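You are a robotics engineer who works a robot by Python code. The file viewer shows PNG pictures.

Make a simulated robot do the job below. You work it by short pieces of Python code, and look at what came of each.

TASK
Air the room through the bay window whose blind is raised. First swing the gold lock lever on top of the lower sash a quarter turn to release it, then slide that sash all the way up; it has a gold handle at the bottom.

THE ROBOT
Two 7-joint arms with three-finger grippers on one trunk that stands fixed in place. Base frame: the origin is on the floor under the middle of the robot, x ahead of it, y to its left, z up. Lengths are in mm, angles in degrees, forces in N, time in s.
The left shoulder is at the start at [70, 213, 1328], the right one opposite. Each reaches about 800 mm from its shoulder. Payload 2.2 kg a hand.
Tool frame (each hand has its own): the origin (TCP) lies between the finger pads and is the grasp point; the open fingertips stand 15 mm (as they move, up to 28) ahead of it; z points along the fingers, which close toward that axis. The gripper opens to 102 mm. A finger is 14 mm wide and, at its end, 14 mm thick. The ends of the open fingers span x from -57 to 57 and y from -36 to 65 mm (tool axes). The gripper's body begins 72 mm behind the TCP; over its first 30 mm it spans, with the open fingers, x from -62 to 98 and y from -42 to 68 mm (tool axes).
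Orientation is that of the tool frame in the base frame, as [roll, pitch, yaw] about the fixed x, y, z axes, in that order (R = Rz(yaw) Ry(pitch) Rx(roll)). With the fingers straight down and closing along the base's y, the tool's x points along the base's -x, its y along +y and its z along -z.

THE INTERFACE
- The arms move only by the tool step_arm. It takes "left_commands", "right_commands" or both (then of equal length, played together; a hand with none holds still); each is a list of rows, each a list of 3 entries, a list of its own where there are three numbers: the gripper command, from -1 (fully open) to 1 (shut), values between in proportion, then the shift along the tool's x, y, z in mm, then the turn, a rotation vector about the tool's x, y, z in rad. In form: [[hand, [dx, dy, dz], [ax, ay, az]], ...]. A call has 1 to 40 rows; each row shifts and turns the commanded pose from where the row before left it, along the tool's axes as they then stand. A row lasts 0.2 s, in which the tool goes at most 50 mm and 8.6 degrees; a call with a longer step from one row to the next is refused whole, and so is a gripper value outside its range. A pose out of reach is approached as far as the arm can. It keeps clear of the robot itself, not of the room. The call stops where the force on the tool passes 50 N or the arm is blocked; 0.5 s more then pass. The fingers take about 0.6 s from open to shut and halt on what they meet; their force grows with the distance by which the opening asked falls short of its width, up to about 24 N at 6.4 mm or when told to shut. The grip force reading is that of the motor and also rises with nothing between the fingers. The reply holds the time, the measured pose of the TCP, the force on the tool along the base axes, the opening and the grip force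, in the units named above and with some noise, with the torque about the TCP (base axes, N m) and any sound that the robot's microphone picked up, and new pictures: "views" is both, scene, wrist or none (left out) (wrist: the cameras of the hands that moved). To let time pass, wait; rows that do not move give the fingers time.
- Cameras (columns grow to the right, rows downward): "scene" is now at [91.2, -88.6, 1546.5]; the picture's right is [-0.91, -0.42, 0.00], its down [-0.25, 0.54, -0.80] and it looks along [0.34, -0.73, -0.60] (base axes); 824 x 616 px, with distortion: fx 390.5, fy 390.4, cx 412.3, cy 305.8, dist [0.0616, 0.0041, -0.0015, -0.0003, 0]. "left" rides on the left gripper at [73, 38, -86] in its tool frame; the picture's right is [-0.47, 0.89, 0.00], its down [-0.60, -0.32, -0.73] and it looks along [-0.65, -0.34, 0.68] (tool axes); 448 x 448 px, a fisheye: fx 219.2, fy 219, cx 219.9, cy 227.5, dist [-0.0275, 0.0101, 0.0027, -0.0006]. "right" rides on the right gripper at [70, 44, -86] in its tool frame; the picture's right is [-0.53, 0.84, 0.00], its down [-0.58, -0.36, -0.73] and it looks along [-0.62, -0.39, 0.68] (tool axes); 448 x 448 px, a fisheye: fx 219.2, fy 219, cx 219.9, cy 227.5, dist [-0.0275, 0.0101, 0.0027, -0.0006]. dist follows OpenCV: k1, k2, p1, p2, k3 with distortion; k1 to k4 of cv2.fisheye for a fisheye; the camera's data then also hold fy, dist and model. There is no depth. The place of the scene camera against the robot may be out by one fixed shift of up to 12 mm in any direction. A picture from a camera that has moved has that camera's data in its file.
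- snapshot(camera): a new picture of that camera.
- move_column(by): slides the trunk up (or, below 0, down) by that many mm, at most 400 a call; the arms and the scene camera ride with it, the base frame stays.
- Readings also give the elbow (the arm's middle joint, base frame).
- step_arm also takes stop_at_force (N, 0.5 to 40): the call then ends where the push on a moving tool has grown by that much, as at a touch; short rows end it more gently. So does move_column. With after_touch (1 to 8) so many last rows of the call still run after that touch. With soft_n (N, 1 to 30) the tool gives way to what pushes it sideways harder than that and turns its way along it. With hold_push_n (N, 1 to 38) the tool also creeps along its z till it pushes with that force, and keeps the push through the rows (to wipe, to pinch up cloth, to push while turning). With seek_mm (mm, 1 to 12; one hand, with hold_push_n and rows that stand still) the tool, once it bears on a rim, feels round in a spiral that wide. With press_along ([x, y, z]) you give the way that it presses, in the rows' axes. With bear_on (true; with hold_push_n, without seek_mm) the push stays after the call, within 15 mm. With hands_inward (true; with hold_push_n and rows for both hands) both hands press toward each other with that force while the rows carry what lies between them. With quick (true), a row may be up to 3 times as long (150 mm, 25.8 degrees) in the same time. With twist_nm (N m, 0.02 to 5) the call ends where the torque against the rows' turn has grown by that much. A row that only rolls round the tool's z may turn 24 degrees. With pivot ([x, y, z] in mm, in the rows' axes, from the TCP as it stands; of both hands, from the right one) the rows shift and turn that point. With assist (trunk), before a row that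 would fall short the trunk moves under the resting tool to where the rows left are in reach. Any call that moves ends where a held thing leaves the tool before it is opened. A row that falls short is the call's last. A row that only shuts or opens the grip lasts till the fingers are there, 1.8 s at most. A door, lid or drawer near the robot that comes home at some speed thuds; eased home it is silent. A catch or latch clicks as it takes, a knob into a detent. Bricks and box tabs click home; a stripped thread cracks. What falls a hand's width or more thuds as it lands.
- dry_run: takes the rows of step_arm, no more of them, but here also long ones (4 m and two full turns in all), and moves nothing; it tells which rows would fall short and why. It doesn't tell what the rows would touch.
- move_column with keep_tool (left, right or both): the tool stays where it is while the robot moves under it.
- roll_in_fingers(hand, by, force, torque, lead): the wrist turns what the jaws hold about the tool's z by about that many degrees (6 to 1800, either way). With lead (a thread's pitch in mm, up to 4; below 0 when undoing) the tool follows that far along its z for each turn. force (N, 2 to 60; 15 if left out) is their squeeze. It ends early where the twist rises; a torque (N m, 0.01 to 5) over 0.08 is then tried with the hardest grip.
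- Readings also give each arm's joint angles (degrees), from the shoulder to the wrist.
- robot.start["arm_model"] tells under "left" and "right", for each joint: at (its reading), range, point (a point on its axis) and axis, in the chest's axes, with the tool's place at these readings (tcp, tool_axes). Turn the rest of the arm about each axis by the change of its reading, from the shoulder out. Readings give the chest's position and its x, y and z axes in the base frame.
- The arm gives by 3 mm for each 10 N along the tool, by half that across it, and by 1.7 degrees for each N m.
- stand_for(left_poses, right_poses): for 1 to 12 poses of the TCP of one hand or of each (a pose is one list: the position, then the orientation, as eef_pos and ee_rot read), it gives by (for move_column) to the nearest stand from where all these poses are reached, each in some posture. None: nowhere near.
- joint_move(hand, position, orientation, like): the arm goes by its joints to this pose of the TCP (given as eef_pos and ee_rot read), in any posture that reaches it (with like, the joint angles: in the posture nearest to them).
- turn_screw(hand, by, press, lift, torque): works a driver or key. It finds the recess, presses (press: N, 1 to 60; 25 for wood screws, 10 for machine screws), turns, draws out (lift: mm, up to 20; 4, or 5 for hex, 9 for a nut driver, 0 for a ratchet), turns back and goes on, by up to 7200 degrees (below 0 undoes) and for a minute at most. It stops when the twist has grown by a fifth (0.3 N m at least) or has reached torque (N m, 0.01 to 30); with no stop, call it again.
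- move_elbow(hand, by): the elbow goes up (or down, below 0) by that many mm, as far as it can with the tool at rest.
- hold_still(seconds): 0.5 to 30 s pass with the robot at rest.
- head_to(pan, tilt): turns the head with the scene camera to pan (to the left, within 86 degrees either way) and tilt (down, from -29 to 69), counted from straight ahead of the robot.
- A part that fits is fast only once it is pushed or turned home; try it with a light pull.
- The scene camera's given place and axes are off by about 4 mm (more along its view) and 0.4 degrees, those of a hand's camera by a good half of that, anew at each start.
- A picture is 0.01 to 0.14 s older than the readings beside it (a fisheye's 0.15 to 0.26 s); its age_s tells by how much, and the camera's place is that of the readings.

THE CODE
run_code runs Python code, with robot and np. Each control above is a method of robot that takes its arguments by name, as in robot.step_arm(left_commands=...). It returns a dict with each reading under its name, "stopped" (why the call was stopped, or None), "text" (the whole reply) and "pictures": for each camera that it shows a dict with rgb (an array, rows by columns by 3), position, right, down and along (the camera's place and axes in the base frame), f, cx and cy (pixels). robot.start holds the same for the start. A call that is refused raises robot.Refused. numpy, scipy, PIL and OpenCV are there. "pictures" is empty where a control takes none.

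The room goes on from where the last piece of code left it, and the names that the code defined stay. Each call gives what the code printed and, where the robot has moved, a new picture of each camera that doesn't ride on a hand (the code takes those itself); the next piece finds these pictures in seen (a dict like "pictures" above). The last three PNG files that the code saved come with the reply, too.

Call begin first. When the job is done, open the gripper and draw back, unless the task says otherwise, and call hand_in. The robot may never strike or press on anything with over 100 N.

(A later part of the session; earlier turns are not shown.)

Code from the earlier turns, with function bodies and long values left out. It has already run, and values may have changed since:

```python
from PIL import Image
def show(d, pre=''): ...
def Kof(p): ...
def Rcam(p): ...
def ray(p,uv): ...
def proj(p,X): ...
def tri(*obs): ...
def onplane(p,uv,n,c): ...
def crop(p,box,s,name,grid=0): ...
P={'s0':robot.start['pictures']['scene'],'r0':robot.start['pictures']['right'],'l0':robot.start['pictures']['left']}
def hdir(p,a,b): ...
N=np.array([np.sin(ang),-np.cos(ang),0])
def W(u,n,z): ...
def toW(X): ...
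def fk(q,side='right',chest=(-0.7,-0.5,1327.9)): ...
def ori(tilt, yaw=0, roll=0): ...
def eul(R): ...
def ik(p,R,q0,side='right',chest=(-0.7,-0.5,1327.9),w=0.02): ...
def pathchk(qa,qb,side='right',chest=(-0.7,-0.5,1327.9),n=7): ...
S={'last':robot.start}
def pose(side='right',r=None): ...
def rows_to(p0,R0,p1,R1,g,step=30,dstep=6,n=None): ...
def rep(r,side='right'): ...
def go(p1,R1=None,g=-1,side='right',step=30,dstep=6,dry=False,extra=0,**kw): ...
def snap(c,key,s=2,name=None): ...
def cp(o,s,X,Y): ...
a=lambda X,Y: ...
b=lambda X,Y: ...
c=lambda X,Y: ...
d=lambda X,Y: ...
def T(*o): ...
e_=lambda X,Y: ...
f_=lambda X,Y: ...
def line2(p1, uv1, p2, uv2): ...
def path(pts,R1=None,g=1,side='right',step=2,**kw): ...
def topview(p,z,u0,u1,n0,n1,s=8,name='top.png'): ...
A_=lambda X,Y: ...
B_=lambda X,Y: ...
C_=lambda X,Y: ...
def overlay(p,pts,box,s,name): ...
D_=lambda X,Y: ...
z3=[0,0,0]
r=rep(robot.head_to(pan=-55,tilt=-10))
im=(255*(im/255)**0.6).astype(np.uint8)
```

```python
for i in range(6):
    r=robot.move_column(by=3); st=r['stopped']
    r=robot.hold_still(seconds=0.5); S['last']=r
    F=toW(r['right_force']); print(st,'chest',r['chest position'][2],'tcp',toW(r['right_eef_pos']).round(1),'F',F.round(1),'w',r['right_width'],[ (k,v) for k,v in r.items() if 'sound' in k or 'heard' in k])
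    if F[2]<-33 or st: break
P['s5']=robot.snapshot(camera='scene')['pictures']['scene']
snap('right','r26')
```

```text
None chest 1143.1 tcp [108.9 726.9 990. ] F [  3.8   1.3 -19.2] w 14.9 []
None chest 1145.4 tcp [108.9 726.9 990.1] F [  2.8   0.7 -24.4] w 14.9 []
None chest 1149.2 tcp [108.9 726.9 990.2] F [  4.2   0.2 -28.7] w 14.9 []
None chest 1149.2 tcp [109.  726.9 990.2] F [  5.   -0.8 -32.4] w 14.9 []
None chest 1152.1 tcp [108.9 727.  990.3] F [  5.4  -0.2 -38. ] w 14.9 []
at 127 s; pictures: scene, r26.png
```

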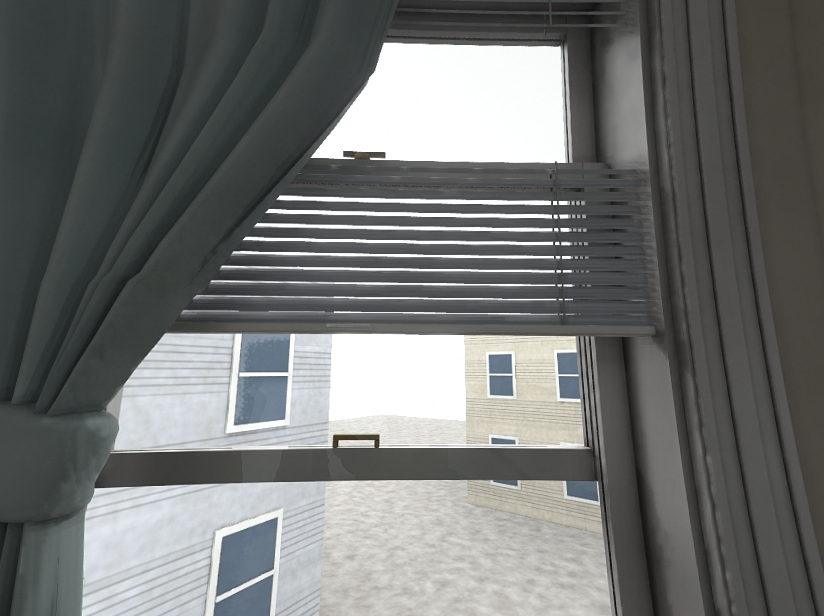

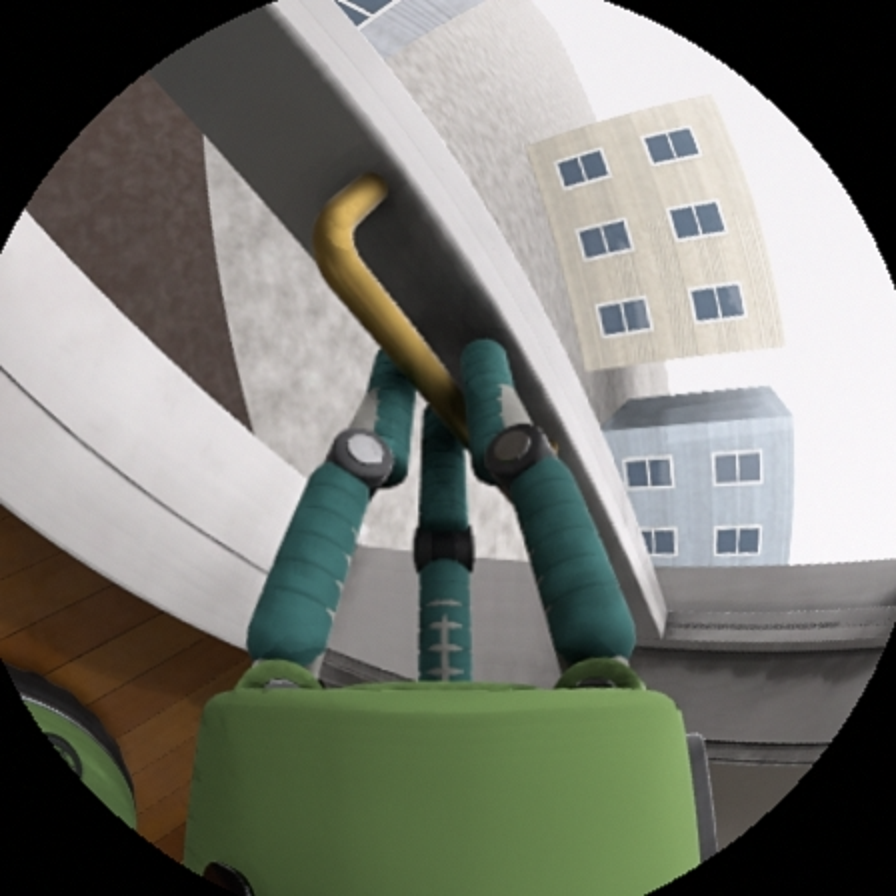

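```python
for by in [-12,-4,-3,-2,-2,-2]:
    r=robot.move_column(by=by); st=r['stopped']
    r=robot.hold_still(seconds=0.7); S['last']=r
    F=toW(r['right_force']); print(st,'chest',r['chest position'][2],'tcp',toW(r['right_eef_pos']).round(1),'F',F.round(1),'w',r['right_width'])
    if F[2]>-2.5 or st or r['right_eef_pos'][2]<988: break
r=rep(robot.head_to(pan=-50,tilt=35))
```

```text
None chest 1142.6 tcp [108.9 726.9 990.1] F [  3.2   2.2 -20.3] w 14.9
None chest 1139.5 tcp [108.9 726.8 990. ] F [  1.7   2.3 -15.3] w 14.9
None chest 1139.7 tcp [108.9 726.7 989.9] F [  1.6   3.6 -10.3] w 14.9
None chest 1136.2 tcp [108.9 726.7 989.8] F [ 2.8  3.3 -6.9] w 14.9
None chest 1132.8 tcp [108.9 726.7 989.8] F [ 1.2  5.2 -4.9] w 14.9
None chest 1132.8 tcp [108.9 726.7 989.7] F [ 1.1  5.1 -1.4] w 14.9
t 136.9 stopped: None | W [108.9 726.7 989.7] F(u,n,z) [ 1.2  4.7 -0.5] T [ 0.06 -0.05  0.1 ] w 14.9 gf 23.7
   q [114.7, 72.4, -133.4, 113.7, -162.5, 84.8, 20.2] elbowW [-154.  503. 1158.] chest [0.8, -0.6, 1132.8]
at 137 s; pictures: scene
```

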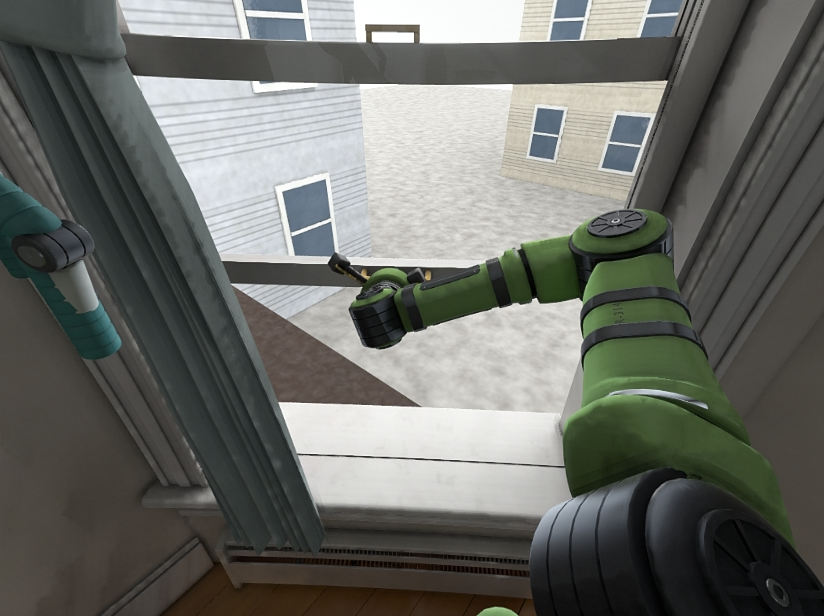

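```python
rep(robot.step_arm(right_commands=[[0.1,z3,z3]]*4))
p,R=pose()
go(p-55*R[:,2],R,g=0.1,step=4,stop_at_force=5)
snap('right','r27')
```

```text
t 139.4 stopped: None | W [108.  724.4 992.2] F(u,n,z) [ 0.4 -0.5  0.4] T [ 0.02 -0.01  0.03] w 43.5 gf 0.1
   q [114.9, 72.7, -133.0, 114.0, -162.0, 85.0, 19.5] elbowW [-157.  502. 1160.] chest [0.1, 0.6, 1131.8]
    right joints allow a turn about the tool's z of [150.0, -190.0]
t 142.7 stopped: None | W [ 106.7  671.4 1001.7] F(u,n,z) [-0.8 -0.6 -0.1] T [ 0.01  0.05 -0.02] w 43.5 gf 0.0
   q [113.8, 74.0, -129.2, 125.3, -161.6, 95.9, 20.1] elbowW [-155.  503. 1159.] chest [0.9, -1.2, 1129.8]
    right joints allow a turn about the tool's z of [150.0, -200.0]
at 143 s; pictures: scene, r27.png
```

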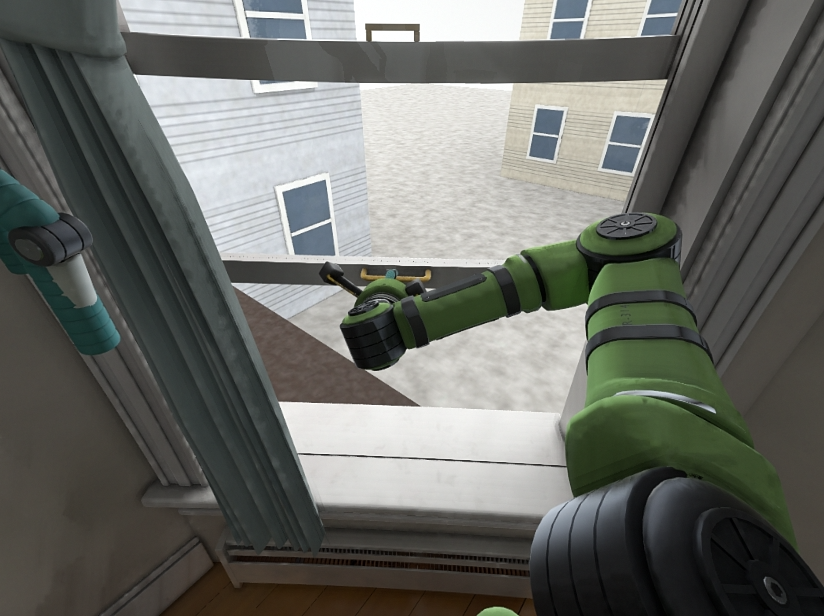

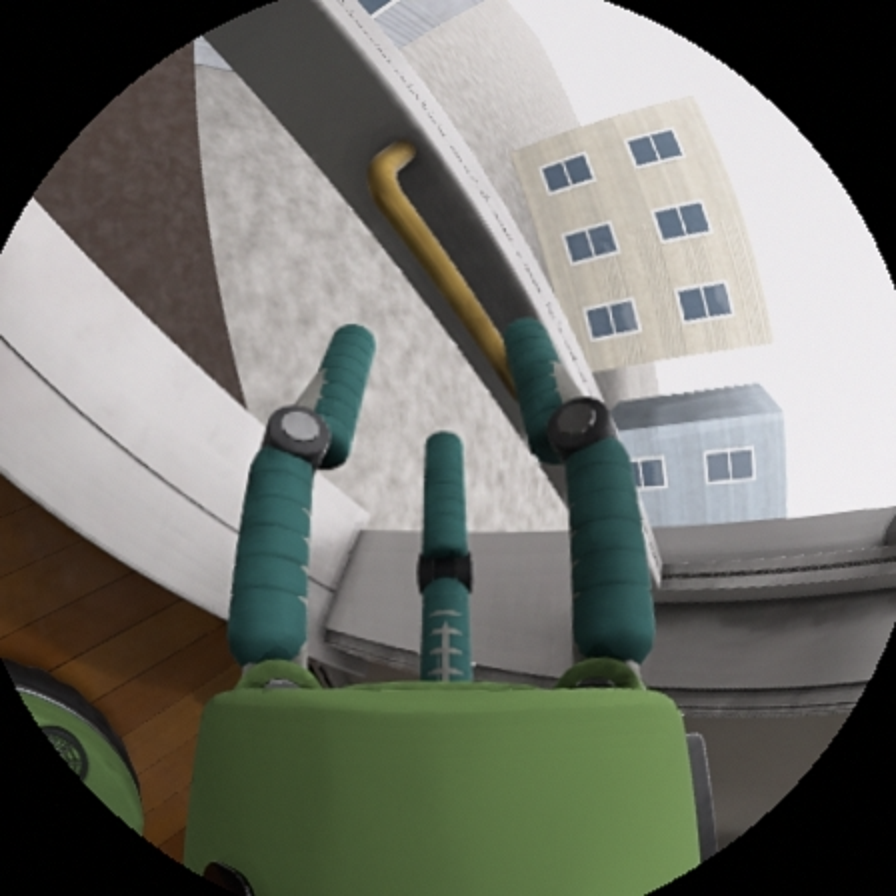

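```python
pt=W(90,560,900); Rt=ori(55,10,-90)
r=go(pt,Rt,g=-1,dry=True)
if 'every row is in reach' in r['text']:
    go(W(100,640,990),ori(25,3,-90),g=0.1,step=12)
    go(pt,Rt,g=-1,step=15,dstep=4,extra=2)
P['e0']=robot.snapshot(camera='scene')['pictures']['scene']
rep(robot.hold_still(seconds=10))
P['e1']=robot.snapshot(camera='scene')['pictures']['scene']
def goldz(p,n=734):
    im=p['rgb'].astype(int); c=proj(p,W(108,734,990))[0].astype(int)
    sub=im[c[1]-30:c[1]+30,c[0]-15:c[0]+15]; m=(sub[...,0]-sub[...,2]>45)
    ys,xs=np.nonzero(m); return toW(onplane(p,(xs.mean()+c[0]-15,ys.mean()+c[1]-30),N,n)).round(1),len(ys)
print(goldz(P['e0']),goldz(P['e1']),'closed:',toW(onplane(*A_(450,288),N,734)).round(1))
```

```text
every row is in reach
t 143.8 stopped: None | W [101.2 640.5 990.2] F(u,n,z) [-0.8  0.9  0.4] T [ 0.02  0.   -0.01] w 43.5 gf 0.0
   q [114.2, 77.4, -128.2, 132.0, -158.6, 96.1, 18.8] elbowW [-175.  496. 1150.] chest [1.0, -1.3, 1129.8]
    right joints allow a turn about the tool's z of [160.0, -190.0]
t 146.1 stopped: None | W [ 89.8 557.1 899.1] F(u,n,z) [ 0.3  1.2 -0.3] T [-0.07 -0.01 -0.01] w 100.1 gf 0.0
   q [110.8, 83.3, -125.0, 136.2, -133.5, 84.0, 11.6] elbowW [-200.  488. 1136.] chest [0.8, -1.4, 1129.8]
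    right joints allow a turn about the tool's z of [160.0, -180.0]
t 156.1 stopped: None | W [ 89.9 557.4 899.4] F(u,n,z) [0.1 1.1 0. ] T [0.   0.01 0.  ] w 100.1 gf 0.1
   q [110.8, 83.3, -125.0, 136.1, -133.5, 84.0, 11.5] elbowW [-200.  488. 1136.] chest [1.0, -1.3, 1129.8]
(array([110.6, 734. , 988.2]), 129) (array([110.8, 734. , 988.2]), 132) closed: [108.9 734.  487.4]
at 156 s; pictures: scene
```

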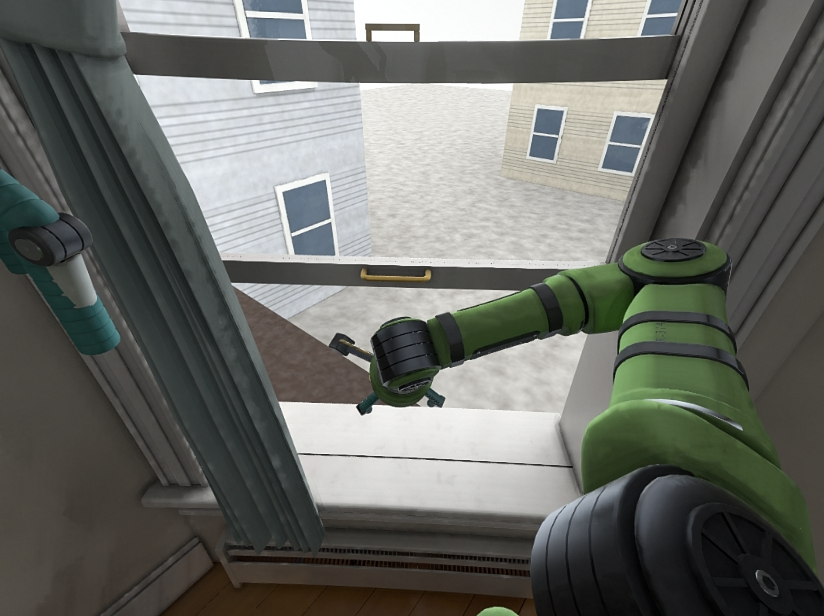

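```python
r=robot.head_to(pan=20,tilt=35); Image.fromarray(r['pictures']['scene']['rgb']).save('a.png')
r=robot.head_to(pan=-52,tilt=3)
```

```text
at 160 s; pictures: scene, a.png
```

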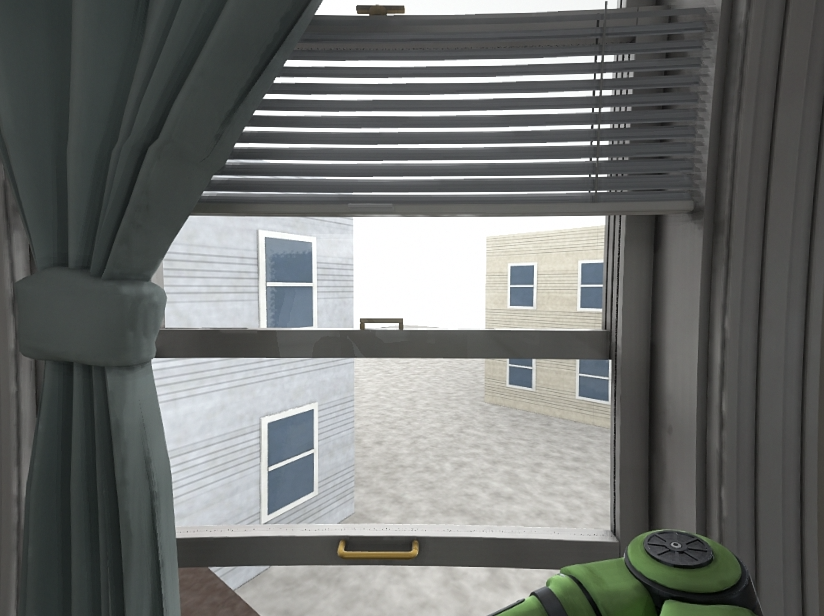

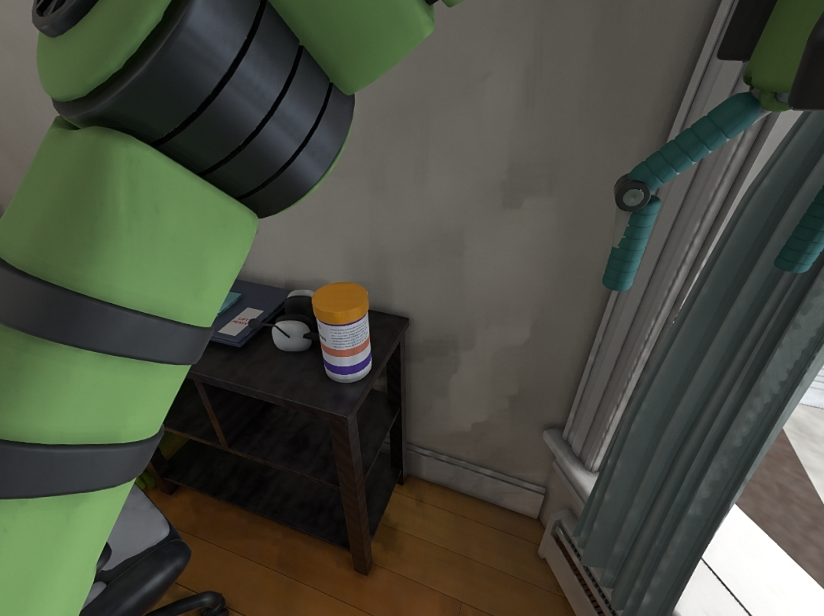

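Request:
hand_in()

```text
Handed in.
```

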